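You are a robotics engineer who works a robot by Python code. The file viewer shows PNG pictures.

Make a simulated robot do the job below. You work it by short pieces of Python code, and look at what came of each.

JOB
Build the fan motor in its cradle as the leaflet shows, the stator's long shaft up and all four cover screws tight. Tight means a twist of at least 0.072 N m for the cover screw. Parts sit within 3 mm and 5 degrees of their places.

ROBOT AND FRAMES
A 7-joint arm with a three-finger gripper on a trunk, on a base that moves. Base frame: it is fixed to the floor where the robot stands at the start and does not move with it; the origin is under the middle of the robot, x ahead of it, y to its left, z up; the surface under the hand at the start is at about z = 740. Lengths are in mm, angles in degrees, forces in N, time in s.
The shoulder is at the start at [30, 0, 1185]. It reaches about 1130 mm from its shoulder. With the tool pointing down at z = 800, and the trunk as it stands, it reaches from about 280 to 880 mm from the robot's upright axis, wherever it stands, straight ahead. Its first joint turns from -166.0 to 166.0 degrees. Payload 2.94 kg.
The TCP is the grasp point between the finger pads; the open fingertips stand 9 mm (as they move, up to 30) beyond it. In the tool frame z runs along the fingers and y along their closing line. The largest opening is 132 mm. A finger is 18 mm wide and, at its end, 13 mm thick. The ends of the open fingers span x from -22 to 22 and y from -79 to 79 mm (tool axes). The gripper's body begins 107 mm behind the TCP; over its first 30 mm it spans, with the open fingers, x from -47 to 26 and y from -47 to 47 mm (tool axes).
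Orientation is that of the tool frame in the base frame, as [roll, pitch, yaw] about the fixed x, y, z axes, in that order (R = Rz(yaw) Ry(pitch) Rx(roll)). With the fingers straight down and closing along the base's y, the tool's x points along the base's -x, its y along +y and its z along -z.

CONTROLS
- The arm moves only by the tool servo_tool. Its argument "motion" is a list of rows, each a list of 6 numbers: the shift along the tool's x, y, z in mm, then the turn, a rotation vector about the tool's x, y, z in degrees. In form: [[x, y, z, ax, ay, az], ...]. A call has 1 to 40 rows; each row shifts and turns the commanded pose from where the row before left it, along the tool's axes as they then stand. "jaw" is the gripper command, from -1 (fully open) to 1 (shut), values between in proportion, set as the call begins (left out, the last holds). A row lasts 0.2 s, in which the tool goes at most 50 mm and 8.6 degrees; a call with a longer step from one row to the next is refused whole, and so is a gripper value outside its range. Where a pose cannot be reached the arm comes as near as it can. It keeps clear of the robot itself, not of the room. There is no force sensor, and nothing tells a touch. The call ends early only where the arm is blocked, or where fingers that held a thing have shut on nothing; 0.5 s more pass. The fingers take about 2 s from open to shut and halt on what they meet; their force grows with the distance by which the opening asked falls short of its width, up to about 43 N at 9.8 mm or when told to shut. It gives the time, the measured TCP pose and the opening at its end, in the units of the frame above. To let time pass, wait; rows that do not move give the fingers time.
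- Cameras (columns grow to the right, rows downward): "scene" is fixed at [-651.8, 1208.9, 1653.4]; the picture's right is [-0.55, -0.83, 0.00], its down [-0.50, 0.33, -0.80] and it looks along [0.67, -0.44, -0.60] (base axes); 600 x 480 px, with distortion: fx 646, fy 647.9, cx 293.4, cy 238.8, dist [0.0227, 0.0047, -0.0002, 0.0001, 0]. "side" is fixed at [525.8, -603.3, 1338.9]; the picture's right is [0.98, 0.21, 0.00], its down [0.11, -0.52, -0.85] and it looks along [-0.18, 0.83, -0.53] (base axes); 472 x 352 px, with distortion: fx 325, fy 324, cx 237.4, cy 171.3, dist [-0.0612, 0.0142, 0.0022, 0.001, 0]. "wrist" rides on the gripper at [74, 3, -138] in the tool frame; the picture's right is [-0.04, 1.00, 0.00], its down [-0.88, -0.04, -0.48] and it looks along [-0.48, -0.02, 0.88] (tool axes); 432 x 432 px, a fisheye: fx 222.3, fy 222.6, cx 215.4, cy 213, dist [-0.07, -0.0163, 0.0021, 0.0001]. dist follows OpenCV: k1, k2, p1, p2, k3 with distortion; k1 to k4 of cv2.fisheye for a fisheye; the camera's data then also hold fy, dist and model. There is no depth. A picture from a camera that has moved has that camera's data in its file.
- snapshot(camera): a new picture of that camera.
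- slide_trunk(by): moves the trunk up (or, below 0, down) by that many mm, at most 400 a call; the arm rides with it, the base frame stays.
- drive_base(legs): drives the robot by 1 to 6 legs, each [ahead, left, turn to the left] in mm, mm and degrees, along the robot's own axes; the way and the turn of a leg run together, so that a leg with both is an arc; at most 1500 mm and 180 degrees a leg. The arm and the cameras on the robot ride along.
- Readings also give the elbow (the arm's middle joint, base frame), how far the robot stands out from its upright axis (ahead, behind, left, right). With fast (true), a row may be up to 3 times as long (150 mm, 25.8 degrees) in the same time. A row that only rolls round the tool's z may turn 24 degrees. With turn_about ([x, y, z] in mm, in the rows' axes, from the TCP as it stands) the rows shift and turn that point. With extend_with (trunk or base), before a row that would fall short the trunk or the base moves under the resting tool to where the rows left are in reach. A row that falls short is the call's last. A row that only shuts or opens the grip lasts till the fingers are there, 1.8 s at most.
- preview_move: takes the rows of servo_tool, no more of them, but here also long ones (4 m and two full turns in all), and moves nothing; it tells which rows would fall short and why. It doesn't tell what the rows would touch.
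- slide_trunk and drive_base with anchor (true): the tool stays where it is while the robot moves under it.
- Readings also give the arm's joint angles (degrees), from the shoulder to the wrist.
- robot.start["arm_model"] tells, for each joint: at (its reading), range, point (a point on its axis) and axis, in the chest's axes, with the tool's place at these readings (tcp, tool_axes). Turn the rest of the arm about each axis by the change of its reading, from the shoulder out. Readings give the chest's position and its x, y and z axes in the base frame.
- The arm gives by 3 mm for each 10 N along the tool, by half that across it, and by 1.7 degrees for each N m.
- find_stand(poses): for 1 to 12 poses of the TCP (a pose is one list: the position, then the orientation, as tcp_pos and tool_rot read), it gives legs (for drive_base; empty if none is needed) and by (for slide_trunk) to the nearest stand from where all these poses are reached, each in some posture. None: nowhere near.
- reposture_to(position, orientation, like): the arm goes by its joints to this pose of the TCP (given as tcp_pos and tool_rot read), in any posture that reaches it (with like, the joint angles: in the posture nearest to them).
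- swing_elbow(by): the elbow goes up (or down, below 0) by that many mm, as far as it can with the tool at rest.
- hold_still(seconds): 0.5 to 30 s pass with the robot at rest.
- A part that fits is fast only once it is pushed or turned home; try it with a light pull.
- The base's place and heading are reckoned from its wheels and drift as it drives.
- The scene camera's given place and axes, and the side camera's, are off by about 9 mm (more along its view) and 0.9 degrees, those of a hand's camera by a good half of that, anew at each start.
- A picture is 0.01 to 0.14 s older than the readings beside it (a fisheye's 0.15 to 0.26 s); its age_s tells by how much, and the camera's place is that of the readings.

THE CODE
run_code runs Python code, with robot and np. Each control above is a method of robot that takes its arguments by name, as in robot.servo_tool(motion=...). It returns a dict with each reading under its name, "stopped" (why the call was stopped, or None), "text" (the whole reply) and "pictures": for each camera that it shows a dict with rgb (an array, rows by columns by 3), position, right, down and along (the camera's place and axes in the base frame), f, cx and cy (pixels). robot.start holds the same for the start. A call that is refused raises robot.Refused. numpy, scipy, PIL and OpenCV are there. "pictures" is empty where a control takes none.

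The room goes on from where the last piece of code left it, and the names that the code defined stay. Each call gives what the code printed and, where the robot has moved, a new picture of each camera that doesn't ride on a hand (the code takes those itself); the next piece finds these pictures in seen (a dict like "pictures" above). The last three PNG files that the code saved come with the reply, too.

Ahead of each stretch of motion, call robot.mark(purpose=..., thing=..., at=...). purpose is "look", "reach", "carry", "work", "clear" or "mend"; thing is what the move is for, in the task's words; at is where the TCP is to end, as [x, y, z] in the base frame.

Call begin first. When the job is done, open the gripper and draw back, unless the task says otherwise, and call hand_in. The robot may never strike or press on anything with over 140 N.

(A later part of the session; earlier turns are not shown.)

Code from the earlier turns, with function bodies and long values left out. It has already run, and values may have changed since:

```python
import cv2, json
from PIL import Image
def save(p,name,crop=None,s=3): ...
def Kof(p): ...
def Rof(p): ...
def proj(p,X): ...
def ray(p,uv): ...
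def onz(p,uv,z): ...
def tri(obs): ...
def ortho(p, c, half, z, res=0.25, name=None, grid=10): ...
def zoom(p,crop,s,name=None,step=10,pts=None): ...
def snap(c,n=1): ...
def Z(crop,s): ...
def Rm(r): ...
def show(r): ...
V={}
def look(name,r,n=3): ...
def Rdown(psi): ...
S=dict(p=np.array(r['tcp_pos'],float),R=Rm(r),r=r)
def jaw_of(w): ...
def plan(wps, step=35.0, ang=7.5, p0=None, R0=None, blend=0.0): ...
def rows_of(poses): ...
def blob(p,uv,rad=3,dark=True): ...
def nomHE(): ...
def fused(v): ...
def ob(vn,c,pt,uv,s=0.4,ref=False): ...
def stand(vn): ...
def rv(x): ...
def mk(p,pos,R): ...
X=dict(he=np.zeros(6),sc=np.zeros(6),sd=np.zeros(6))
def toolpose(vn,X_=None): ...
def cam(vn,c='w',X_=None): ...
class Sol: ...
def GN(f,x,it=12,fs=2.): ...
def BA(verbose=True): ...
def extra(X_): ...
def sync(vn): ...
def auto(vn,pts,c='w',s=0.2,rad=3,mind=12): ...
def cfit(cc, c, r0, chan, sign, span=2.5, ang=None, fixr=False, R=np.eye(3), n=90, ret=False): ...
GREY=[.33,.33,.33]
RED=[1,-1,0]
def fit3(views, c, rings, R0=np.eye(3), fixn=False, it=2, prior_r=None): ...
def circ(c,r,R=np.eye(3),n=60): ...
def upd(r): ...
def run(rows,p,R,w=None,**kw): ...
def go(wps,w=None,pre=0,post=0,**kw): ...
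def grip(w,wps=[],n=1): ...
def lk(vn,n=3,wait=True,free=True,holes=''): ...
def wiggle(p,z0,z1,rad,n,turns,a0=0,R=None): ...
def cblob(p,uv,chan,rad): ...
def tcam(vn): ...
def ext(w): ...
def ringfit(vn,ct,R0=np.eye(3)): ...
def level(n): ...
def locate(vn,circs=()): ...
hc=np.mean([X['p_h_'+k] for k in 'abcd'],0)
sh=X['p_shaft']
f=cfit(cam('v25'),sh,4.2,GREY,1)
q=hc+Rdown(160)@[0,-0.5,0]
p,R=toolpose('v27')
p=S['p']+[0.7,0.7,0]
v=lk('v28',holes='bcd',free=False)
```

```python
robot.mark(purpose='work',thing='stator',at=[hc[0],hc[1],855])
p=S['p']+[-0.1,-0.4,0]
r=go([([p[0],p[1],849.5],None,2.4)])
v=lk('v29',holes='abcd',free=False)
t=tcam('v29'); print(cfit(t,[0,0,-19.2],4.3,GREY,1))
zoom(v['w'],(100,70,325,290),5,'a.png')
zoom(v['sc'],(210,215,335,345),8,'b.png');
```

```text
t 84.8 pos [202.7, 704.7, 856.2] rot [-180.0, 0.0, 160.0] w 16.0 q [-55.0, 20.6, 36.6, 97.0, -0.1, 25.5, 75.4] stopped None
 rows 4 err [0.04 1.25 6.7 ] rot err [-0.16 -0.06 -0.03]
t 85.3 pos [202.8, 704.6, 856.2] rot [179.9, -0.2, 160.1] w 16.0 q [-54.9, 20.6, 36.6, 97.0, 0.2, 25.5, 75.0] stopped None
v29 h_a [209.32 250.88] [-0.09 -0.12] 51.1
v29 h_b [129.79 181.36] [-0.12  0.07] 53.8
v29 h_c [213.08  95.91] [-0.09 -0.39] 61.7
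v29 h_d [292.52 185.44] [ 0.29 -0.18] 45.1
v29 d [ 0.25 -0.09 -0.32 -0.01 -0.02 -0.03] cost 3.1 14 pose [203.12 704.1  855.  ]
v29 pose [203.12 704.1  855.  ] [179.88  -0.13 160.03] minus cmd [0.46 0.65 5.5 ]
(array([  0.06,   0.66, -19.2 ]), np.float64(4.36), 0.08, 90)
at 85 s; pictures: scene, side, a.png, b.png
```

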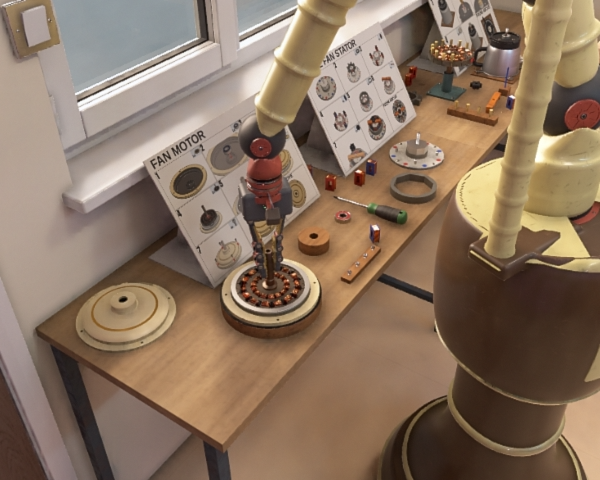

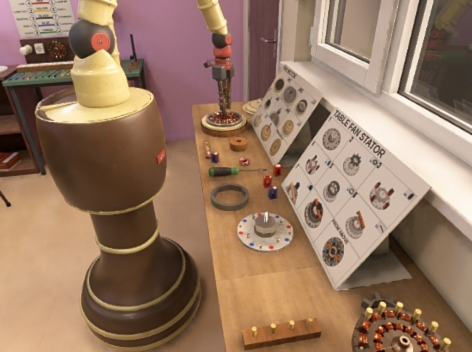

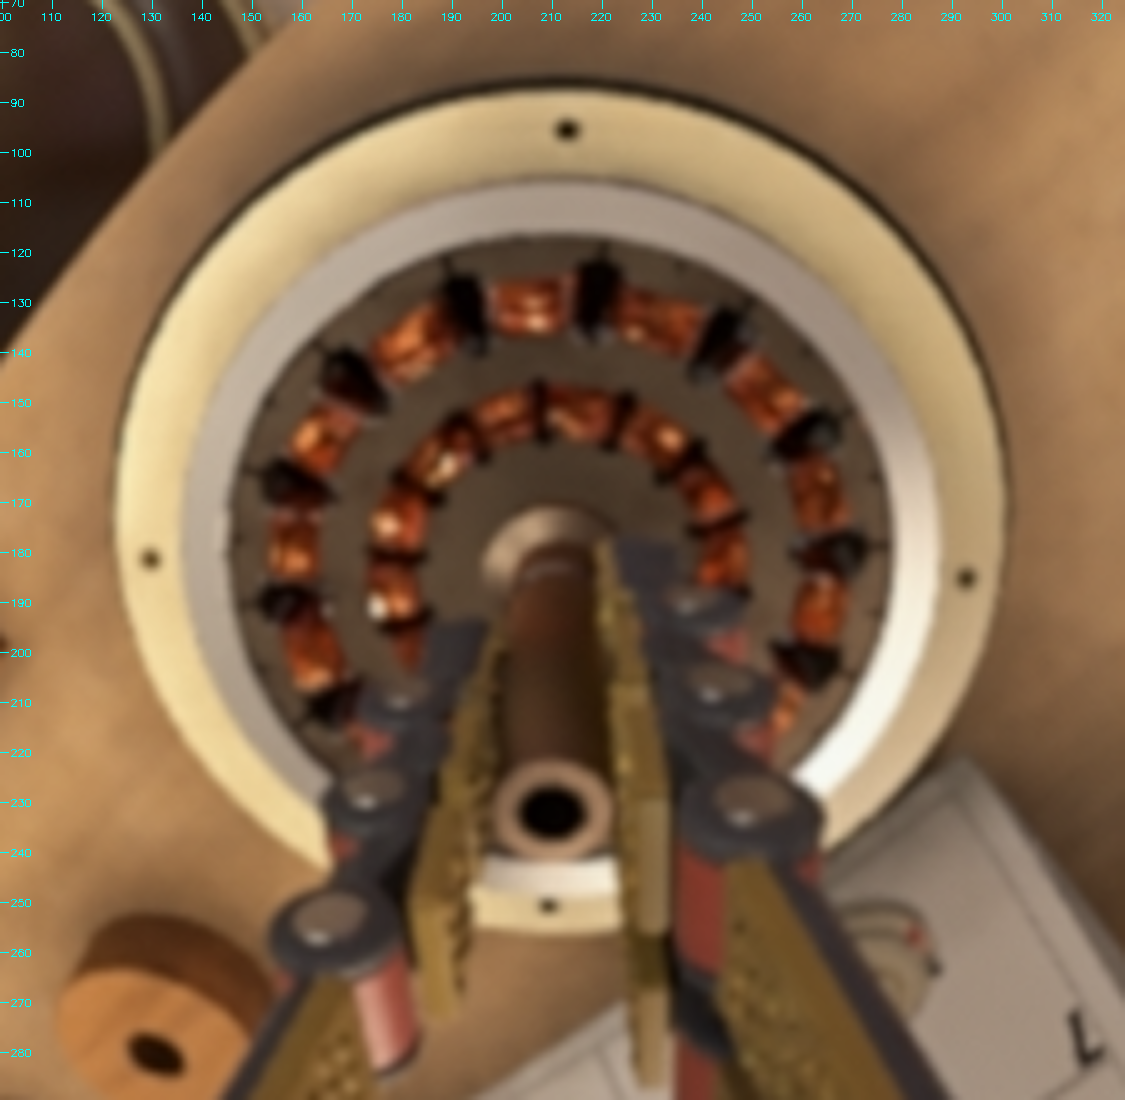

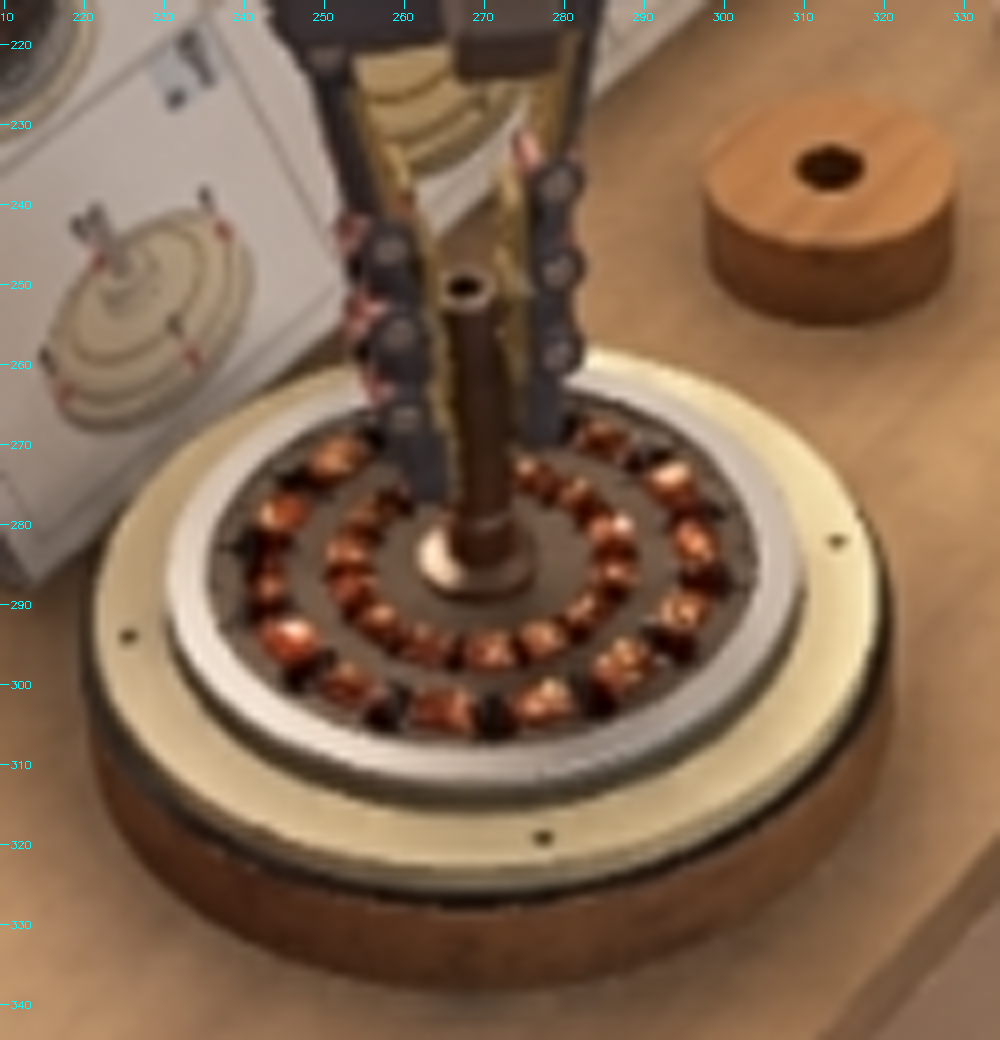

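```python
sync('v29')
robot.mark(purpose='clear',thing='stator',at=[hc[0],hc[1],920])
r=grip(58)
v=lk('v30',holes='ac')
f=cfit(cam('v30'),[hc[0],hc[1],874.2],4.3,GREY,1); print(f)
fit3([cam('v30'),cam('v30','sc')],f[0],[(4.3,GREY,1,2)],fixn=True)
rd=X['p_red']; print(cfit(cam('v25'),rd,16.5,RED,-1,3))
robot.mark(purpose='reach',thing='red bearing',at=[rd[0],rd[1],772])
r=go([([hc[0],hc[1],925],Rdown(160),35),([240,630,925],None,45),([rd[0]-8,rd[1]+16,850],None,45),([rd[0],rd[1],800],None,25)],blend=1)
v=lk('v31')
c,Rb,rs=fit3([cam('v31'),cam('v25')],rd,[(16.5,RED,-1,3),(12,RED,1,2)],fixn=True)
fit3([cam('v31'),cam('v27','sc')],rd,[(8.2,GREY,1,2)],fixn=True)
save(v['w'],'w.png',s=2.5)
zoom(v['w'],(150,130,280,260),7,'a.png');
```

```text
t 86.5 pos [203.2, 703.7, 848.7] rot [-180.0, -0.2, 160.1] w 57.8 q [-54.9, 21.2, 36.8, 96.7, 0.1, 25.0, 75.1] stopped None
 rows 1 err [ 0.08 -0.4  -6.3 ] rot err [-0.09  0.11  0.07]
t 87.0 pos [203.1, 703.6, 848.9] rot [-180.0, -0.2, 160.1] w 57.8 q [-54.9, 21.1, 36.8, 96.8, 0.1, 25.0, 75.1] stopped None
v30 h_a [209.6  253.55] [0.09 0.22] 46.1
v30 h_c [213.52  95.18] [-0.16  0.17] 66.2
v30 d [-0.14  0.1  -0.12  0.    0.01 -0.03] cost 0.6 10 pose [202.92 703.81 849.13]
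v30 pose [202.92 703.81 849.13] [179.96  -0.11 160.02] minus cmd [-0.2  -0.28 -5.87]
(array([203.06, 703.84, 874.2 ]), np.float64(4.45), 0.08, 90)
c [204.18 703.34 872.38] tilt(deg to +x,+y) [ 0. -0.] r [4.36] res 0.16
(array([348.46, 404.91, 750.12]), np.float64(17.02), 0.19, 90)
t 90.9 pos [348.3, 404.5, 797.7] rot [179.9, 0.2, 160.1] w 57.8 q [-15.0, 20.5, 43.0, 100.9, 0.2, 15.2, 35.1] stopped None
 rows 14 err [-1.2   0.84 -2.3 ] rot err [ 0.03 -0.22  0.1 ]
t 91.4 pos [348.3, 404.6, 797.8] rot [179.9, 0.2, 160.1] w 57.8 q [-15.0, 20.5, 43.0, 100.9, 0.2, 15.2, 35.1] stopped None
v31 pose [348.36 404.14 798.29] [179.88   0.14 160.04] minus cmd [-1.14  0.48 -1.71]
c [349.49 403.66 748.12] tilt(deg to +x,+y) [-0.  0.] r [17.03 11.25] res 0.23
c [349.01 404.22 749.82] tilt(deg to +x,+y) [ 0. -0.] r [7.69] res 0.34
at 91 s; pictures: scene, side, w.png, a.png
```

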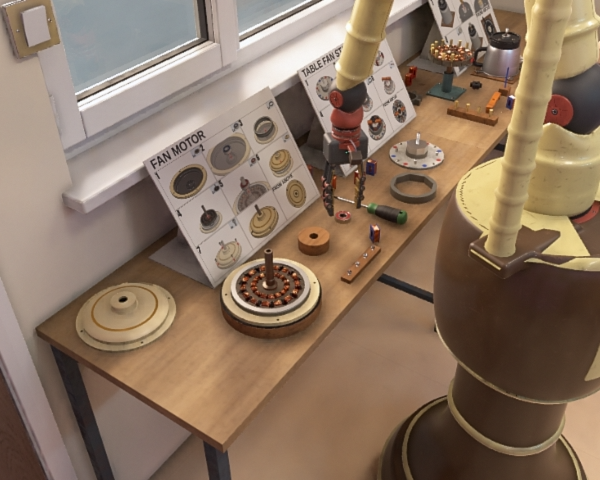

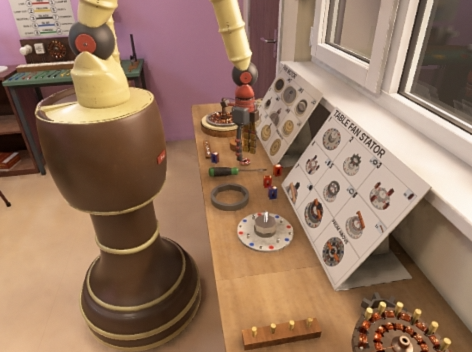

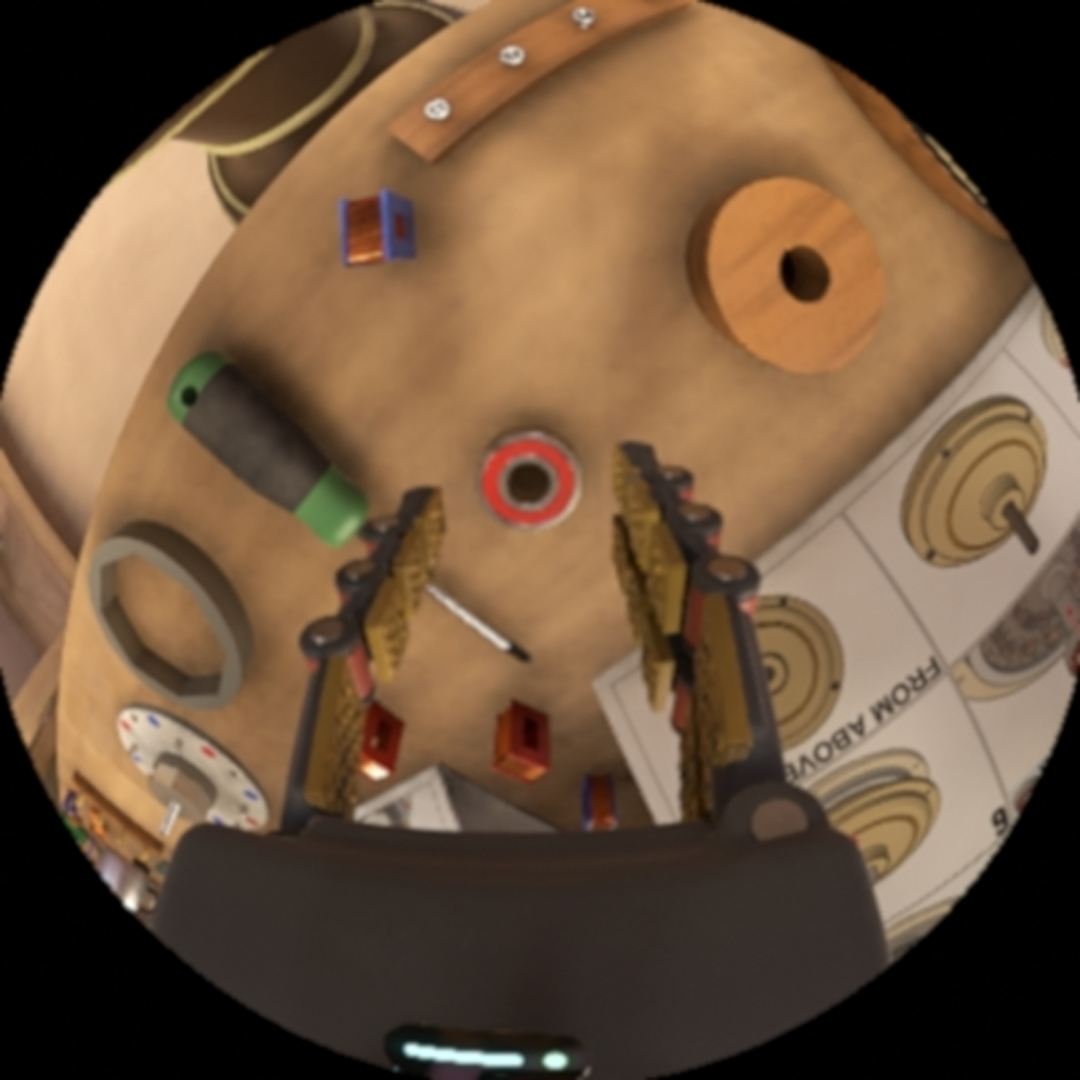

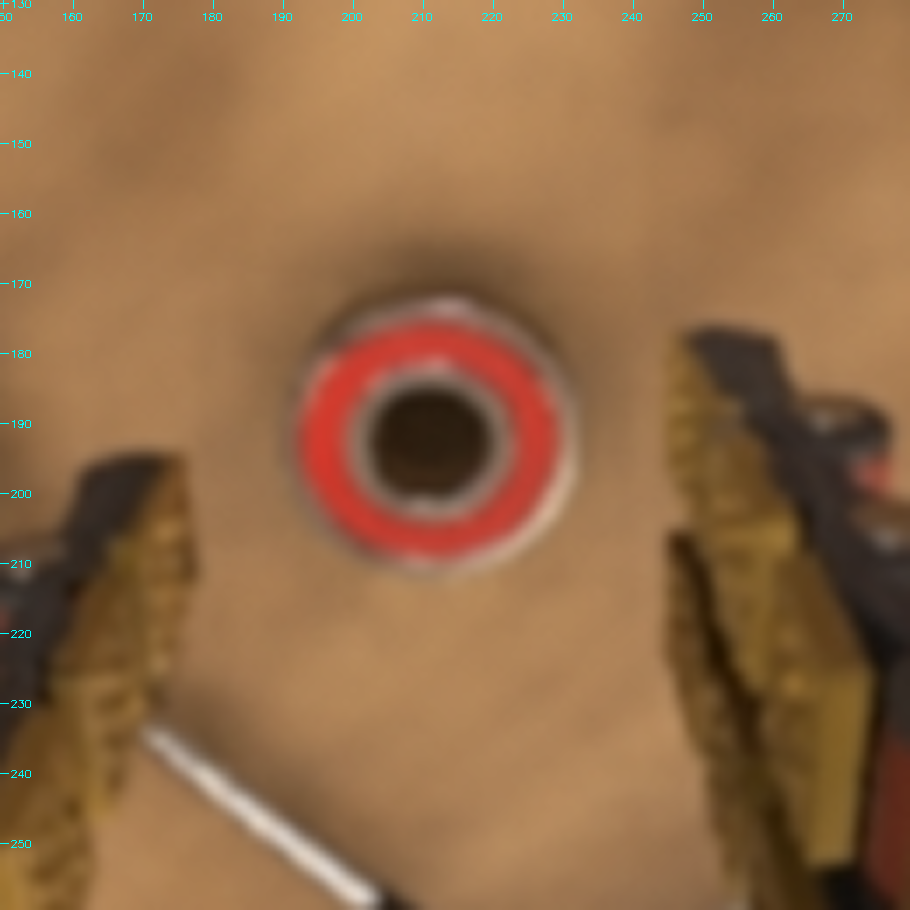

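```python
rd=np.array([349.0,404.1,749.8])
r=go([([rd[0],rd[1],771.5],Rdown(160),14)])
r=grip(29)
v=lk('v32',free=False)
t=tcam('v32'); p,R=toolpose('v32'); zt=p[2]-749.8; print(zt,cfit(t,[0,0,zt],17,RED,-1),cfit(t,[0,0,zt],11.3,RED,1),cfit(t,[0,0,zt],8.1,GREY,1))
robot.mark(purpose='carry',thing='red bearing',at=[hc[0],hc[1],836])
r=go([([rd[0],rd[1],795],Rdown(160),22),([335,440,860],None,40),([240,630,925],None,45),([hc[0],hc[1],925],None,28),([hc[0],hc[1],912.5],None,7)],blend=1)
v=lk('v33',holes='bcd')
t=tcam('v33'); print(cfit(t,[0,0,zt],17,RED,-1),cfit(t,[0,0,zt],11.3,RED,1))
Image.fromarray(np.hstack([zoom(V[k]['w'],(170,155,255,240),7) for k in('v32','v33')])).save('a.png')
zoom(v['sc'],(240,215,300,295),12,'b.png');
zoom(V['v32']['w'],(40,0,290,300),4,'c.png');
```

```text
t 92.3 pos [349.1, 403.2, 771.2] rot [179.9, 0.2, 160.1] w 57.8 q [-15.0, 23.7, 44.1, 98.8, 0.3, 13.0, 35.1] stopped None
 rows 2 err [ 0.1 -0.9 -0.3] rot err [ 0.03 -0.22  0.1 ]
t 93.5 pos [349.6, 403.0, 770.8] rot [-180.0, 0.1, 160.1] w 39.4 q [-15.0, 23.8, 44.1, 98.7, 0.1, 13.1, 35.2] stopped None
 rows 1 err [ 0.6 -1.1 -0.7] rot err [-0.03 -0.09  0.1 ]
t 94.0 pos [349.6, 403.0, 770.9] rot [-180.0, 0.1, 160.1] w 39.4 q [-15.0, 23.8, 44.1, 98.7, 0.1, 13.1, 35.2] stopped None
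v32 pose [349.23 403.34 771.01] [179.97   0.06 160.05] minus cmd [ 0.23 -0.76 -0.49]
21.208862920671663 (array([-0.1 ,  0.05, 21.21]), np.float64(16.68), 0.09, 90) (array([-0.34,  0.24, 21.21]), np.float64(11.65), 0.15, 90) (array([-0.46,  0.28, 21.21]), np.float64(8.23), 0.08, 90)
t 97.4 pos [203.8, 704.7, 913.2] rot [-180.0, 0.2, 160.1] w 39.4 q [-54.8, 14.8, 34.8, 98.7, -0.1, 31.4, 75.2] stopped None
 rows 14 err [1.05 1.19 0.7 ] rot err [-0.07 -0.19  0.1 ]
t 97.9 pos [204.0, 704.7, 913.2] rot [-180.0, 0.2, 160.1] w 39.4 q [-54.8, 14.8, 34.7, 98.7, -0.1, 31.4, 75.2] stopped None
v33 h_b [143.84 165.37] [ 0.47 -0.07] 40.7
v33 h_c [212.93  96.51] [ 0.25 -0.22] 47.8
v33 h_d [278.88 168.71] [ 0.23 -0.32] 35.6
v33 d [ 0.04 -0.41  0.21 -0.02 -0.   -0.04] cost 2.4 12 pose [204.85 704.   912.97]
v33 pose [204.85 704.   912.97] [-179.99    0.08  160.  ] minus cmd [2.1  0.49 0.47]
(array([-0.2 ,  0.05, 21.21]), np.float64(16.78), 0.09, 90) (array([-0.3 ,  0.2 , 21.21]), np.float64(11.63), 0.16, 90)
at 98 s; pictures: scene, side, a.png, b.png, c.png
```

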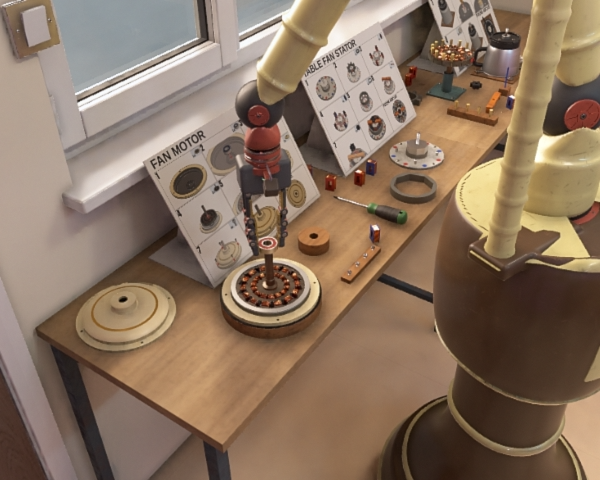

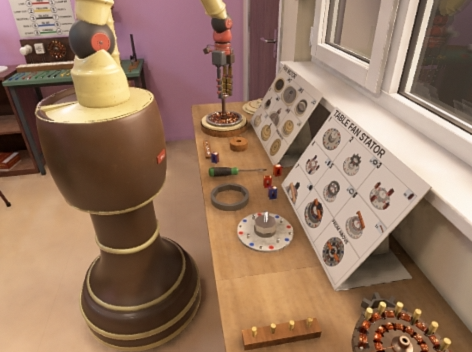

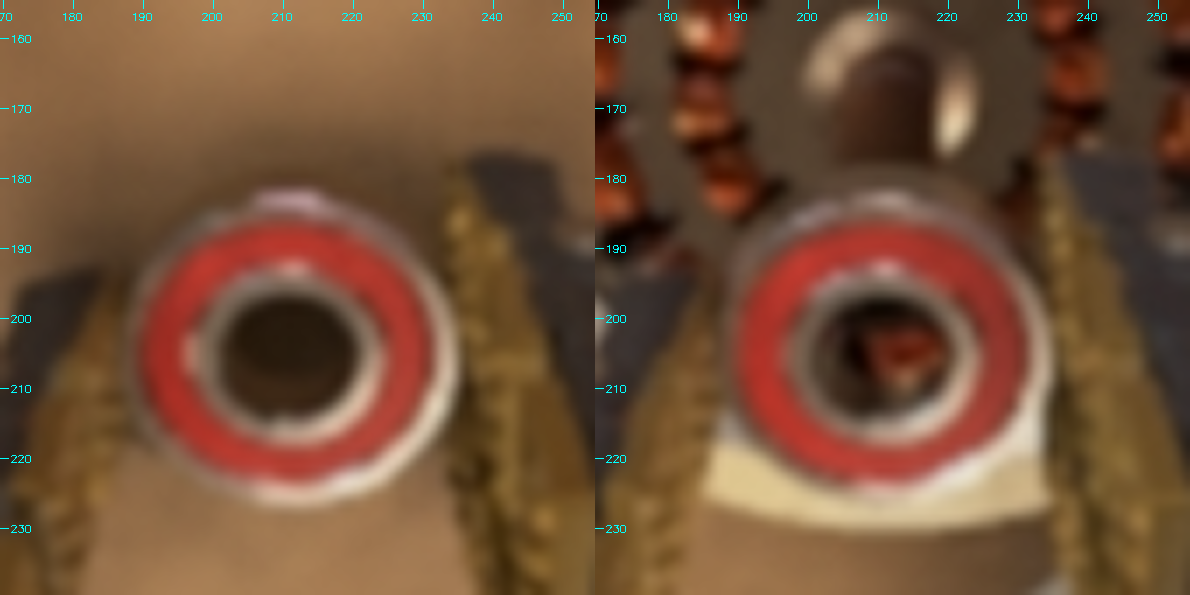

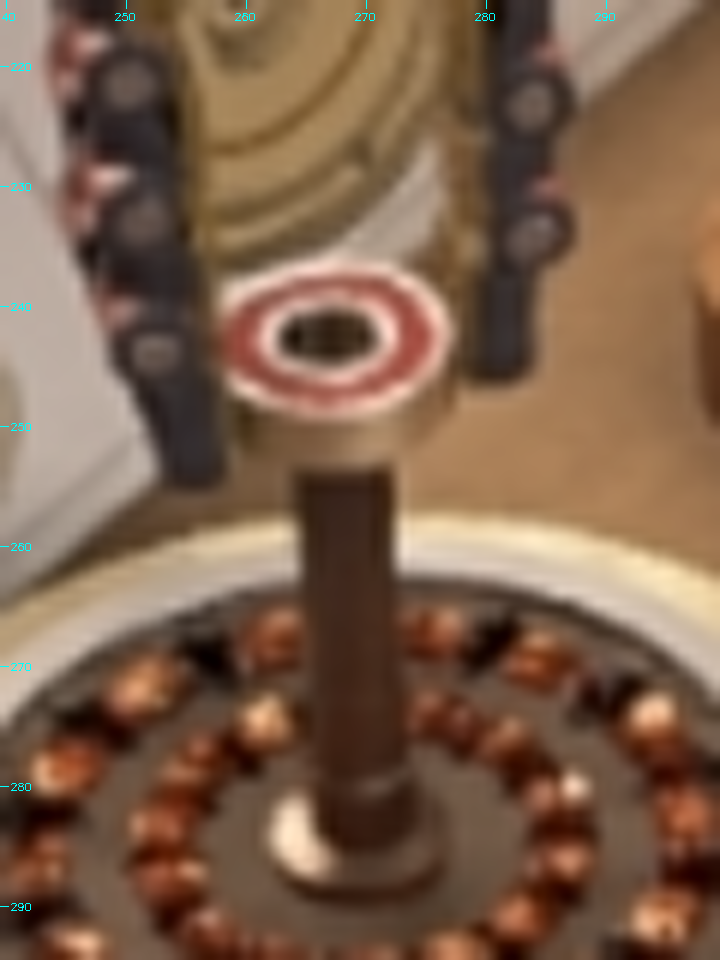

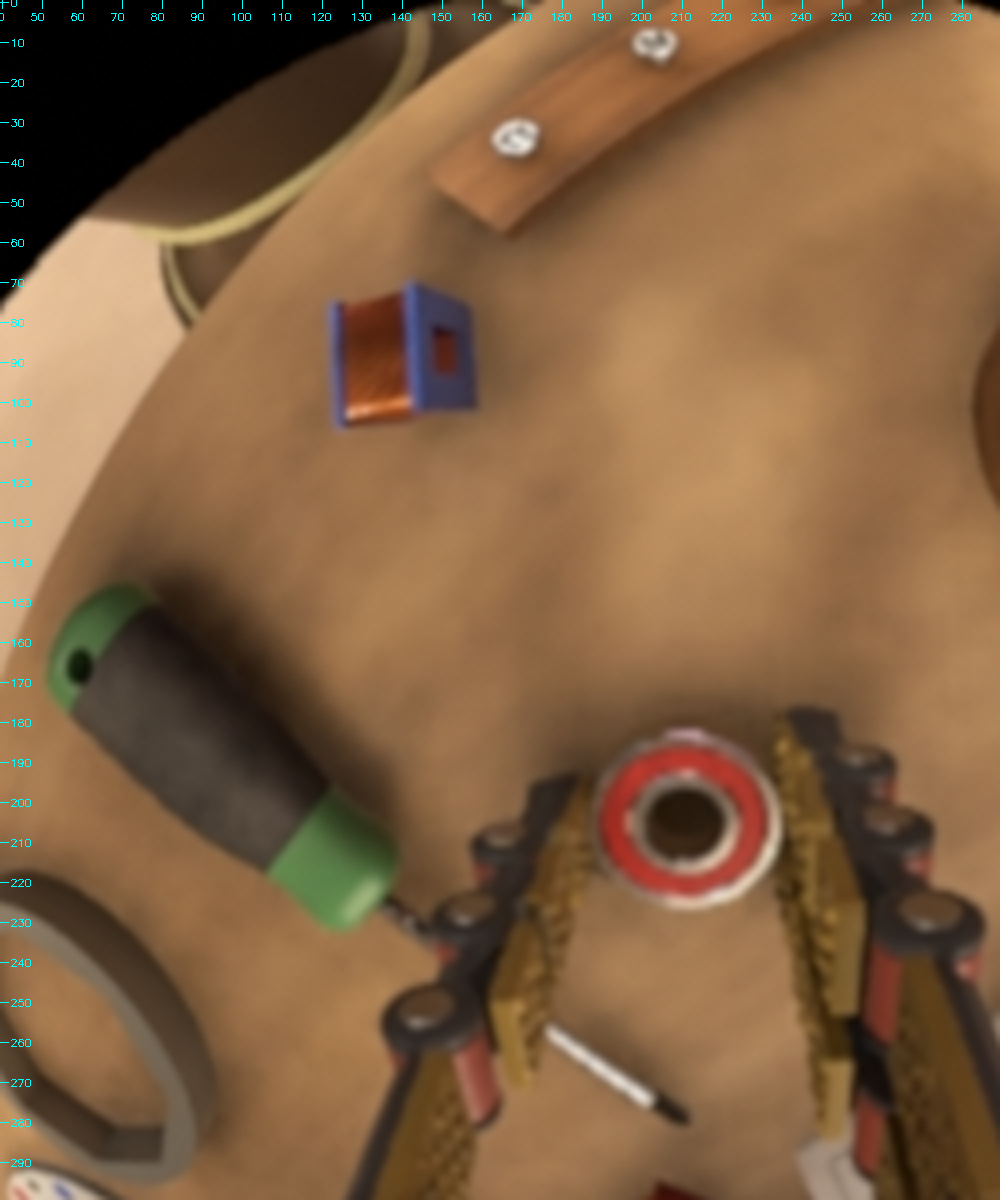

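```python
p=S['p']+[-2.1,-0.25,0]
r=go([([p[0],p[1],911],None),([p[0],p[1],909],None)]+wiggle(p,908,905,0.7,9,1.33,160)+[([p[0],p[1],904.3],None),([p[0],p[1],903.5],None)])
v=lk('v34',holes='bcd',free=False)
Image.fromarray(np.hstack([zoom(V[k]['w'],(170,155,255,240),7) for k in('v33','v34')])).save('a.png')
zoom(v['sc'],(240,215,300,295),12,'b.png');
```

```text
t 100.9 pos [203.1, 704.0, 902.7] rot [-180.0, 0.1, 160.1] w 39.4 q [-54.9, 15.4, 35.3, 98.6, 0.0, 30.4, 75.2] stopped None
 rows 13 err [ 0.35  0.25 -0.8 ] rot err [-0.   -0.02  0.1 ]
t 101.4 pos [203.2, 703.9, 902.7] rot [-180.0, 0.1, 160.1] w 39.4 q [-54.9, 15.4, 35.3, 98.6, 0.0, 30.4, 75.2] stopped None
v34 h_b [143.   168.57] [-0.01 -0.07] 46.6
v34 h_c [214.27  97.62] [-0.12 -0.02] 49.1
v34 h_d [281.75 172.24] [-0.22 -0.58] 34.8
v34 d [ 0.16  0.02  0.36  0.02 -0.01 -0.04] cost 4.1 12 pose [202.8  703.55 903.76]
v34 pose [202.8  703.55 903.76] [179.96  -0.01 160.05] minus cmd [ 0.05 -0.2   0.26]
at 101 s; pictures: scene, side, a.png, b.png
```

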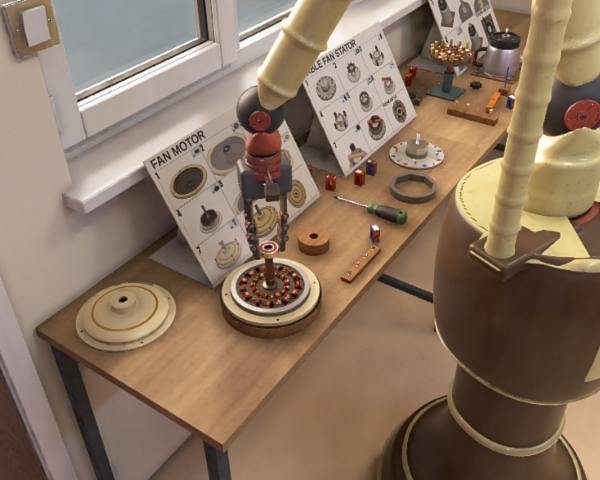

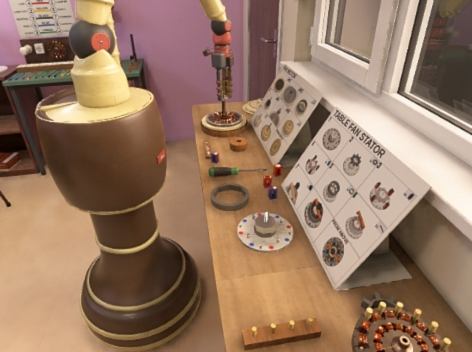

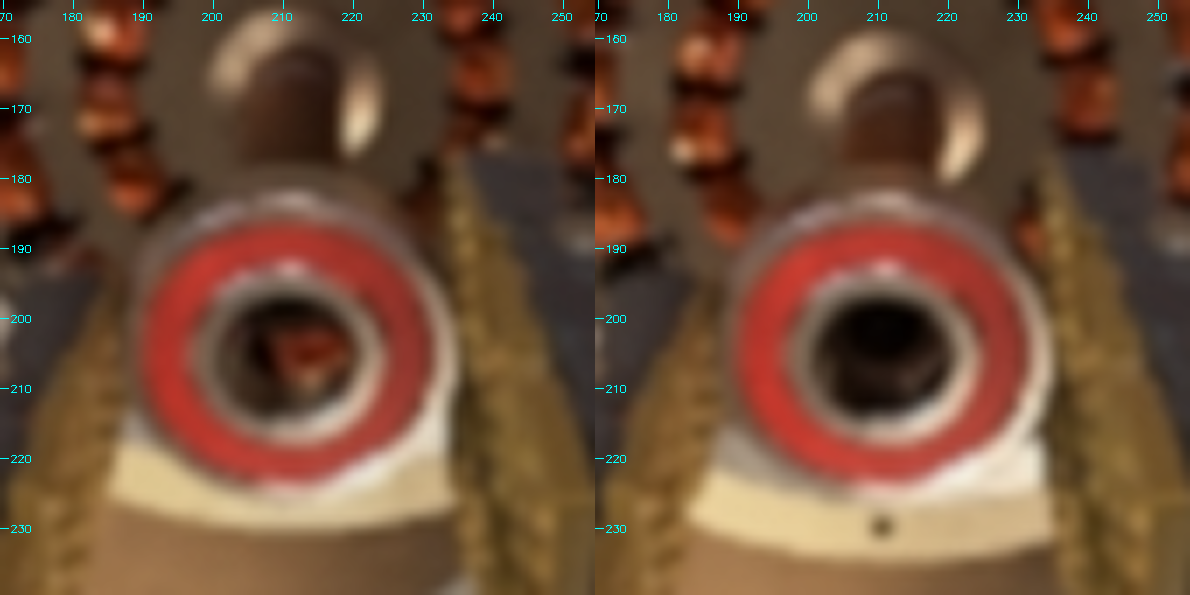

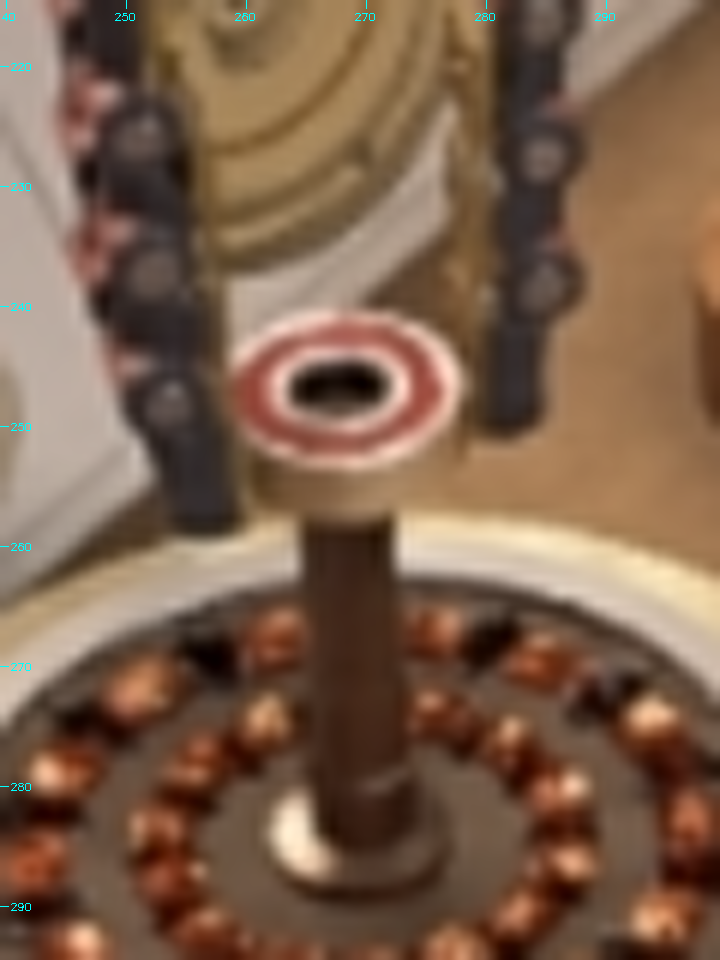

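```python
cs=cam('v34','sc'); A=Z((240,215),12)
def zat(cc,uv,c,r_):
    d=ray(cc,uv)[0]; o=np.array(cc['position']); h=np.linalg.norm(d[:2]); return o[2]+d[2]/h*(np.linalg.norm(o[:2]-c[:2])-r_)
print('step',zat(cs,A(365,790),hc,8.5),'journal foot',zat(cs,A(365,851),hc,8.5),'collar edge',zat(cs,A(362,882),hc,14.5))
p=S['p']
r=go([([p[0],p[1],895],None,5),([p[0],p[1],843],None,13),([p[0],p[1],840],None)]+wiggle(p,838.5,833,0.4,6,0.83,160)+[([p[0],p[1],829],None,2)])
v=lk('v35',holes='abcd',free=False)
Image.fromarray(np.hstack([zoom(V[k]['w'],(170,155,255,260),7) for k in('v34','v35')])).save('a.png')
zoom(v['sc'],(240,225,300,305),12,'b.png');
```

```text
step 804.2357856174506 journal foot 790.8495989601801 collar edge 789.3360473722777
t 105.0 pos [202.2, 703.9, 836.6] rot [-179.8, 0.0, 160.1] w 39.4 q [-55.0, 22.3, 38.2, 95.0, 0.1, 24.5, 75.0] stopped None
 rows 16 err [-0.55  0.15  7.6 ] rot err [-0.16  0.14  0.1 ]
t 105.5 pos [202.2, 704.0, 836.4] rot [180.0, 0.0, 160.0] w 39.4 q [-55.0, 22.3, 38.2, 95.0, 0.1, 24.4, 75.1] stopped None
v35 h_a [209.29 260.98] [-0.14 -0.21] 20.6
v35 h_b [124.28 188.35] [-0.15 -0.71] 63.0
v35 h_c [213.29  95.95] [-0.05 -0.79] 67.4
v35 h_d [298.19 192.87] [-0.02 -0.76] 48.3
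v35 d [ 0.72 -0.2  -0.02  0.01  0.01  0.01] cost 4.3 14 pose [202.42 704.18 836.57]
v35 pose [202.42 704.18 836.57] [179.95  -0.05 160.07] minus cmd [-0.33  0.43  7.57]
at 105 s; pictures: scene, side, a.png, b.png
```

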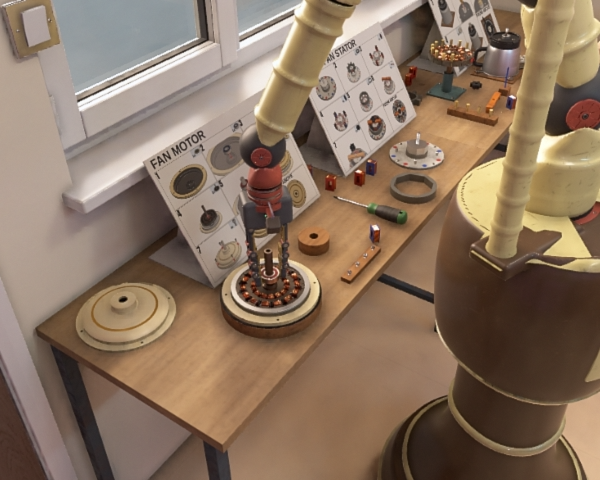

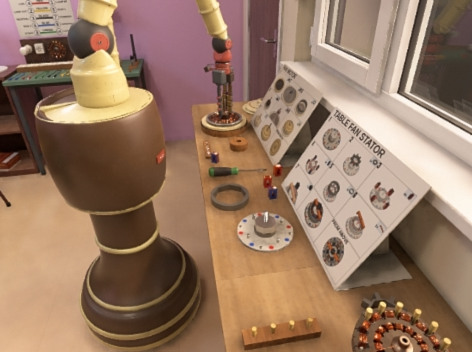

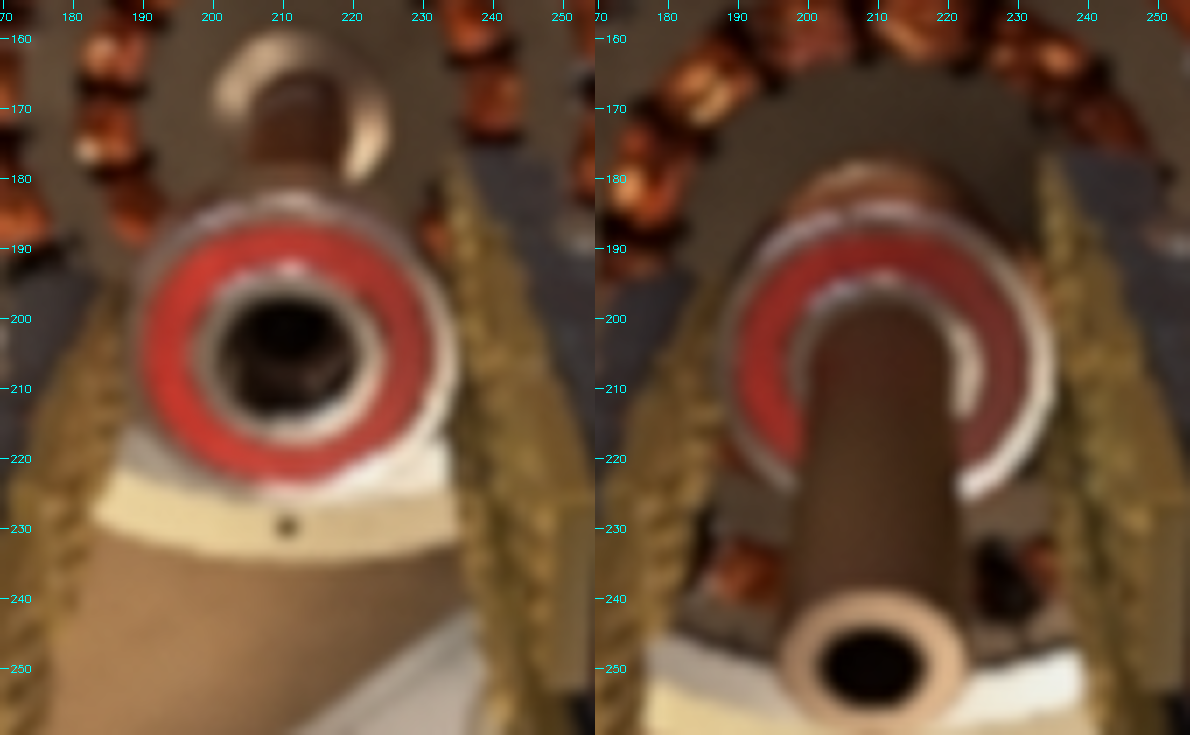

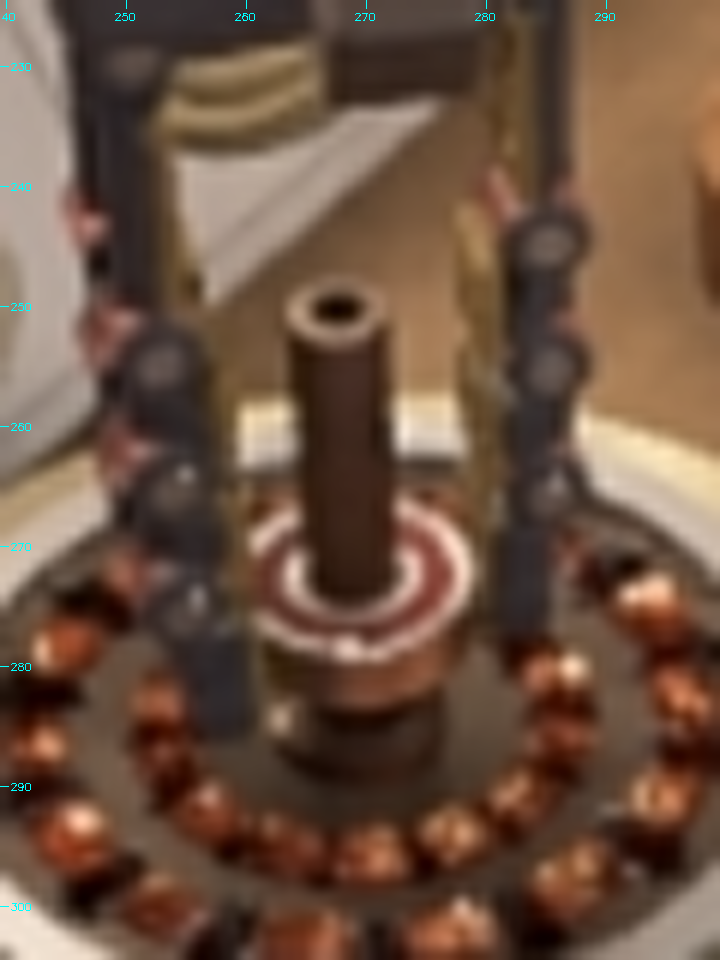

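```python
def sideview(cc,c,z0,z1,half=22,res=0.08,gain=1.,dr=0):
    h=np.array(cc['position'])-c; h[2]=0; h/=np.linalg.norm(h); t=np.array([-h[1],h[0],0])
    a=np.arange(-half,half,res); zs=np.arange(z1,z0,-res); Aa,Zz=np.meshgrid(a,zs)
    Pp=np.array([c[0],c[1],0])+h*dr+Aa.reshape(-1,1)*t+Zz.reshape(-1,1)*[0,0,1]
    uv=proj(cc,Pp).astype(np.float32); im=cv2.remap(cc['rgb'],uv[:,0].reshape(Aa.shape),uv[:,1].reshape(Aa.shape),cv2.INTER_LANCZOS4)
    im=np.clip(im*gain,0,255).astype(np.uint8)
    for z in range(int(z0)//5*5+5,int(z1),5):
        y=int((z1-z)/res); cv2.putText(im,str(z),(2,y+4),0,0.4,(0,255,255),1)
        for x in(-10,-8.5,8.5,10): cv2.circle(im,(int((x+half)/res),y),1,(0,255,0) if abs(x)<9 else (0,255,255),-1)
    return im
Image.fromarray(np.hstack([sideview(cam('v30'),hc,745,825,18,0.08,1.8),sideview(cam('v31','sc'),hc,745,825,18,0.08,1.8),sideview(cam('v24'),sh,750,830,18,0.08,1.8)])).save('a.png')
zoom(V['v30']['w'],(180,160,245,255),11,'b.png')
Image.fromarray(np.hstack([sideview(cam(k),sh,770,850,18,0.08,1.8) for k in('v10','v21','v13')])).save('c.png')
```

```text
at 105 s; pictures: a.png, b.png, c.png
```

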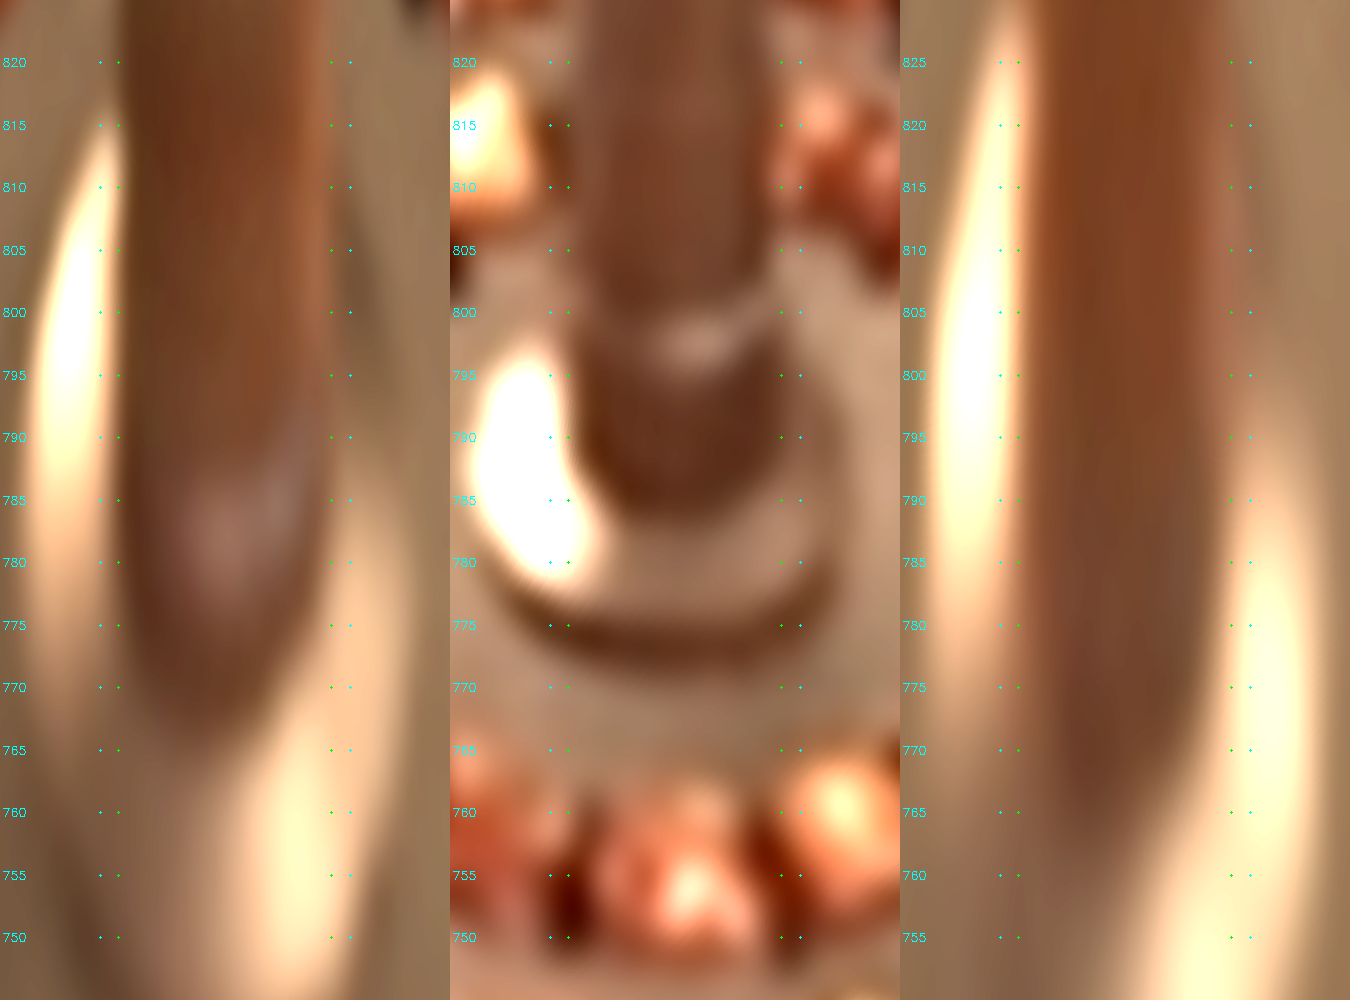

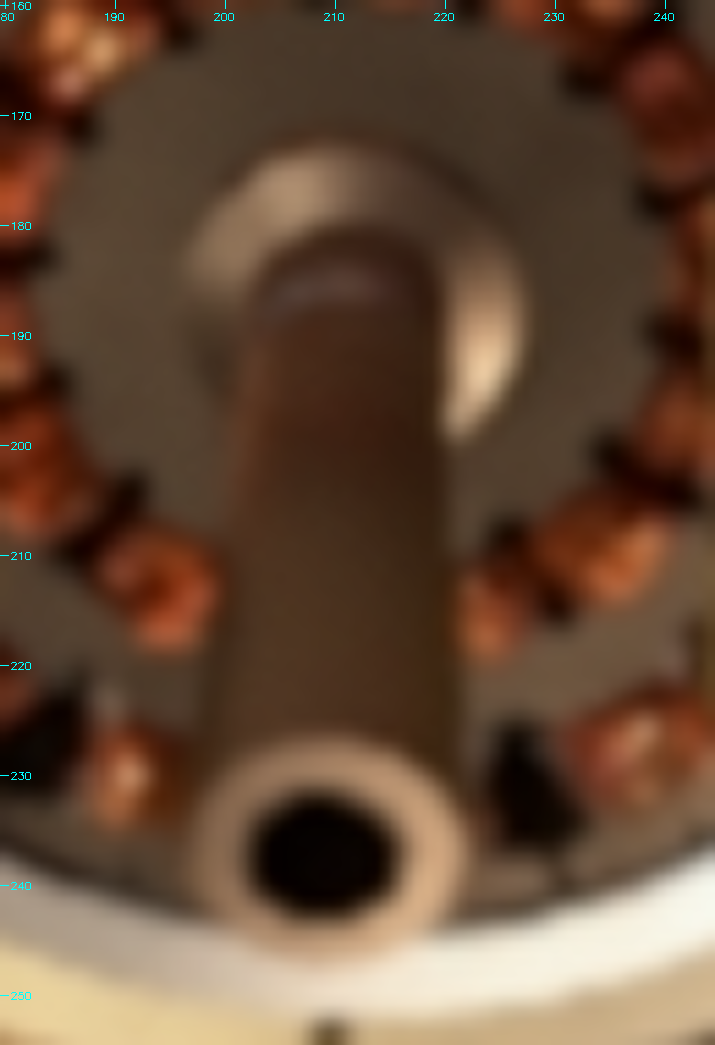

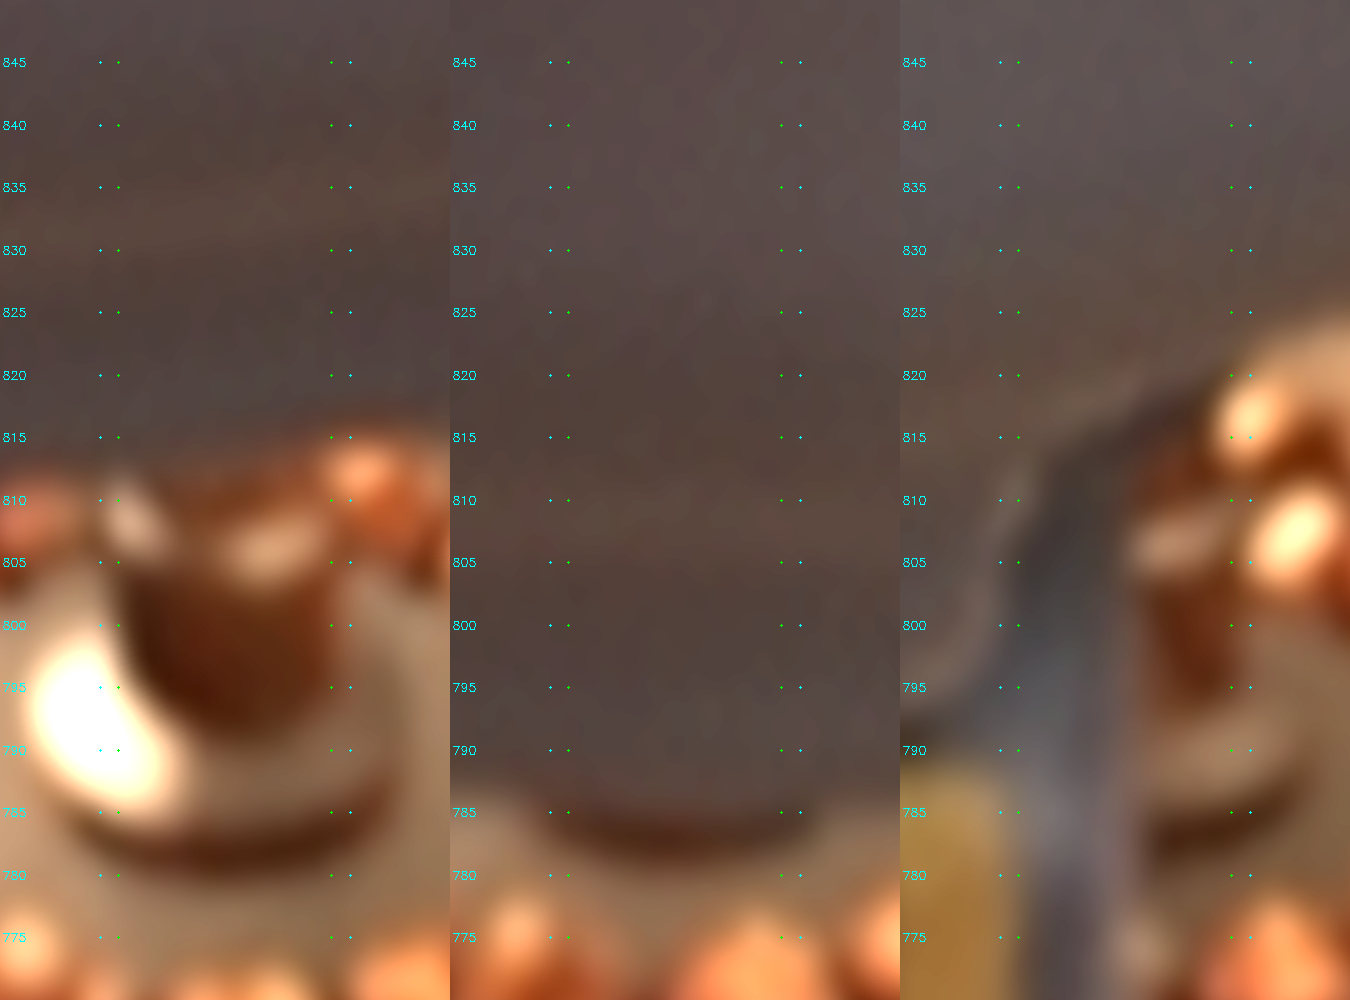

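```python
robot.mark(purpose='work',thing='red bearing',at=[hc[0],hc[1],823])
p=S['p']+[0.1,-0.55,0]
r=go([([p[0],p[1],837.8],None,5)]+wiggle(p,837,835,0.35,7,1,160)+[([p[0],p[1],833.5],None,0.8)])
v=lk('v36',holes='abcd',free=False)
t=tcam('v36'); print(cfit(t,[0,0,20.3],16.7,RED,-1,ang=np.arange(-120,120,3)),cfit(t,[0,0,toolpose('v36')[0][2]-874.2],4.3,GREY,1))
Image.fromarray(np.hstack([zoom(V[k]['w'],(170,155,255,260),7) for k in('v35','v36')])).save('a.png')
zoom(v['sc'],(240,225,300,305),12,'b.png');
```

```text
t 107.8 pos [202.0, 703.5, 836.5] rot [179.9, -0.1, 160.0] w 39.4 q [-55.0, 21.7, 38.4, 95.6, 0.1, 23.8, 75.2] stopped None
 rows 11 err [-0.85  0.3   3.  ] rot err [0.16 0.13 0.  ]
t 108.3 pos [202.0, 703.5, 836.5] rot [179.9, -0.1, 160.0] w 39.4 q [-55.0, 21.7, 38.4, 95.5, 0.1, 23.9, 75.2] stopped None
v36 h_a [209.9  260.85] [-0.33 -0.13] 20.4
v36 h_b [124.59 188.18] [-0.18 -0.29] 65.2
v36 h_c [213.92  95.46] [-0.5  -0.32] 70.8
v36 h_d [298.84 192.43] [-0.46 -0.65] 52.3
v36 d [ 0.44  0.21  0.24  0.03  0.   -0.03] cost 4.1 14 pose [202.26 703.68 836.55]
v36 pose [202.26 703.68 836.55] [179.79  -0.05 159.98] minus cmd [-0.59  0.48  3.05]
(array([-1.25,  0.04, 20.3 ]), np.float64(16.89), 0.16, 80) (array([ -0.57,   0.68, -37.65]), np.float64(4.43), 0.07, 90)
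at 108 s; pictures: scene, side, a.png, b.png
```

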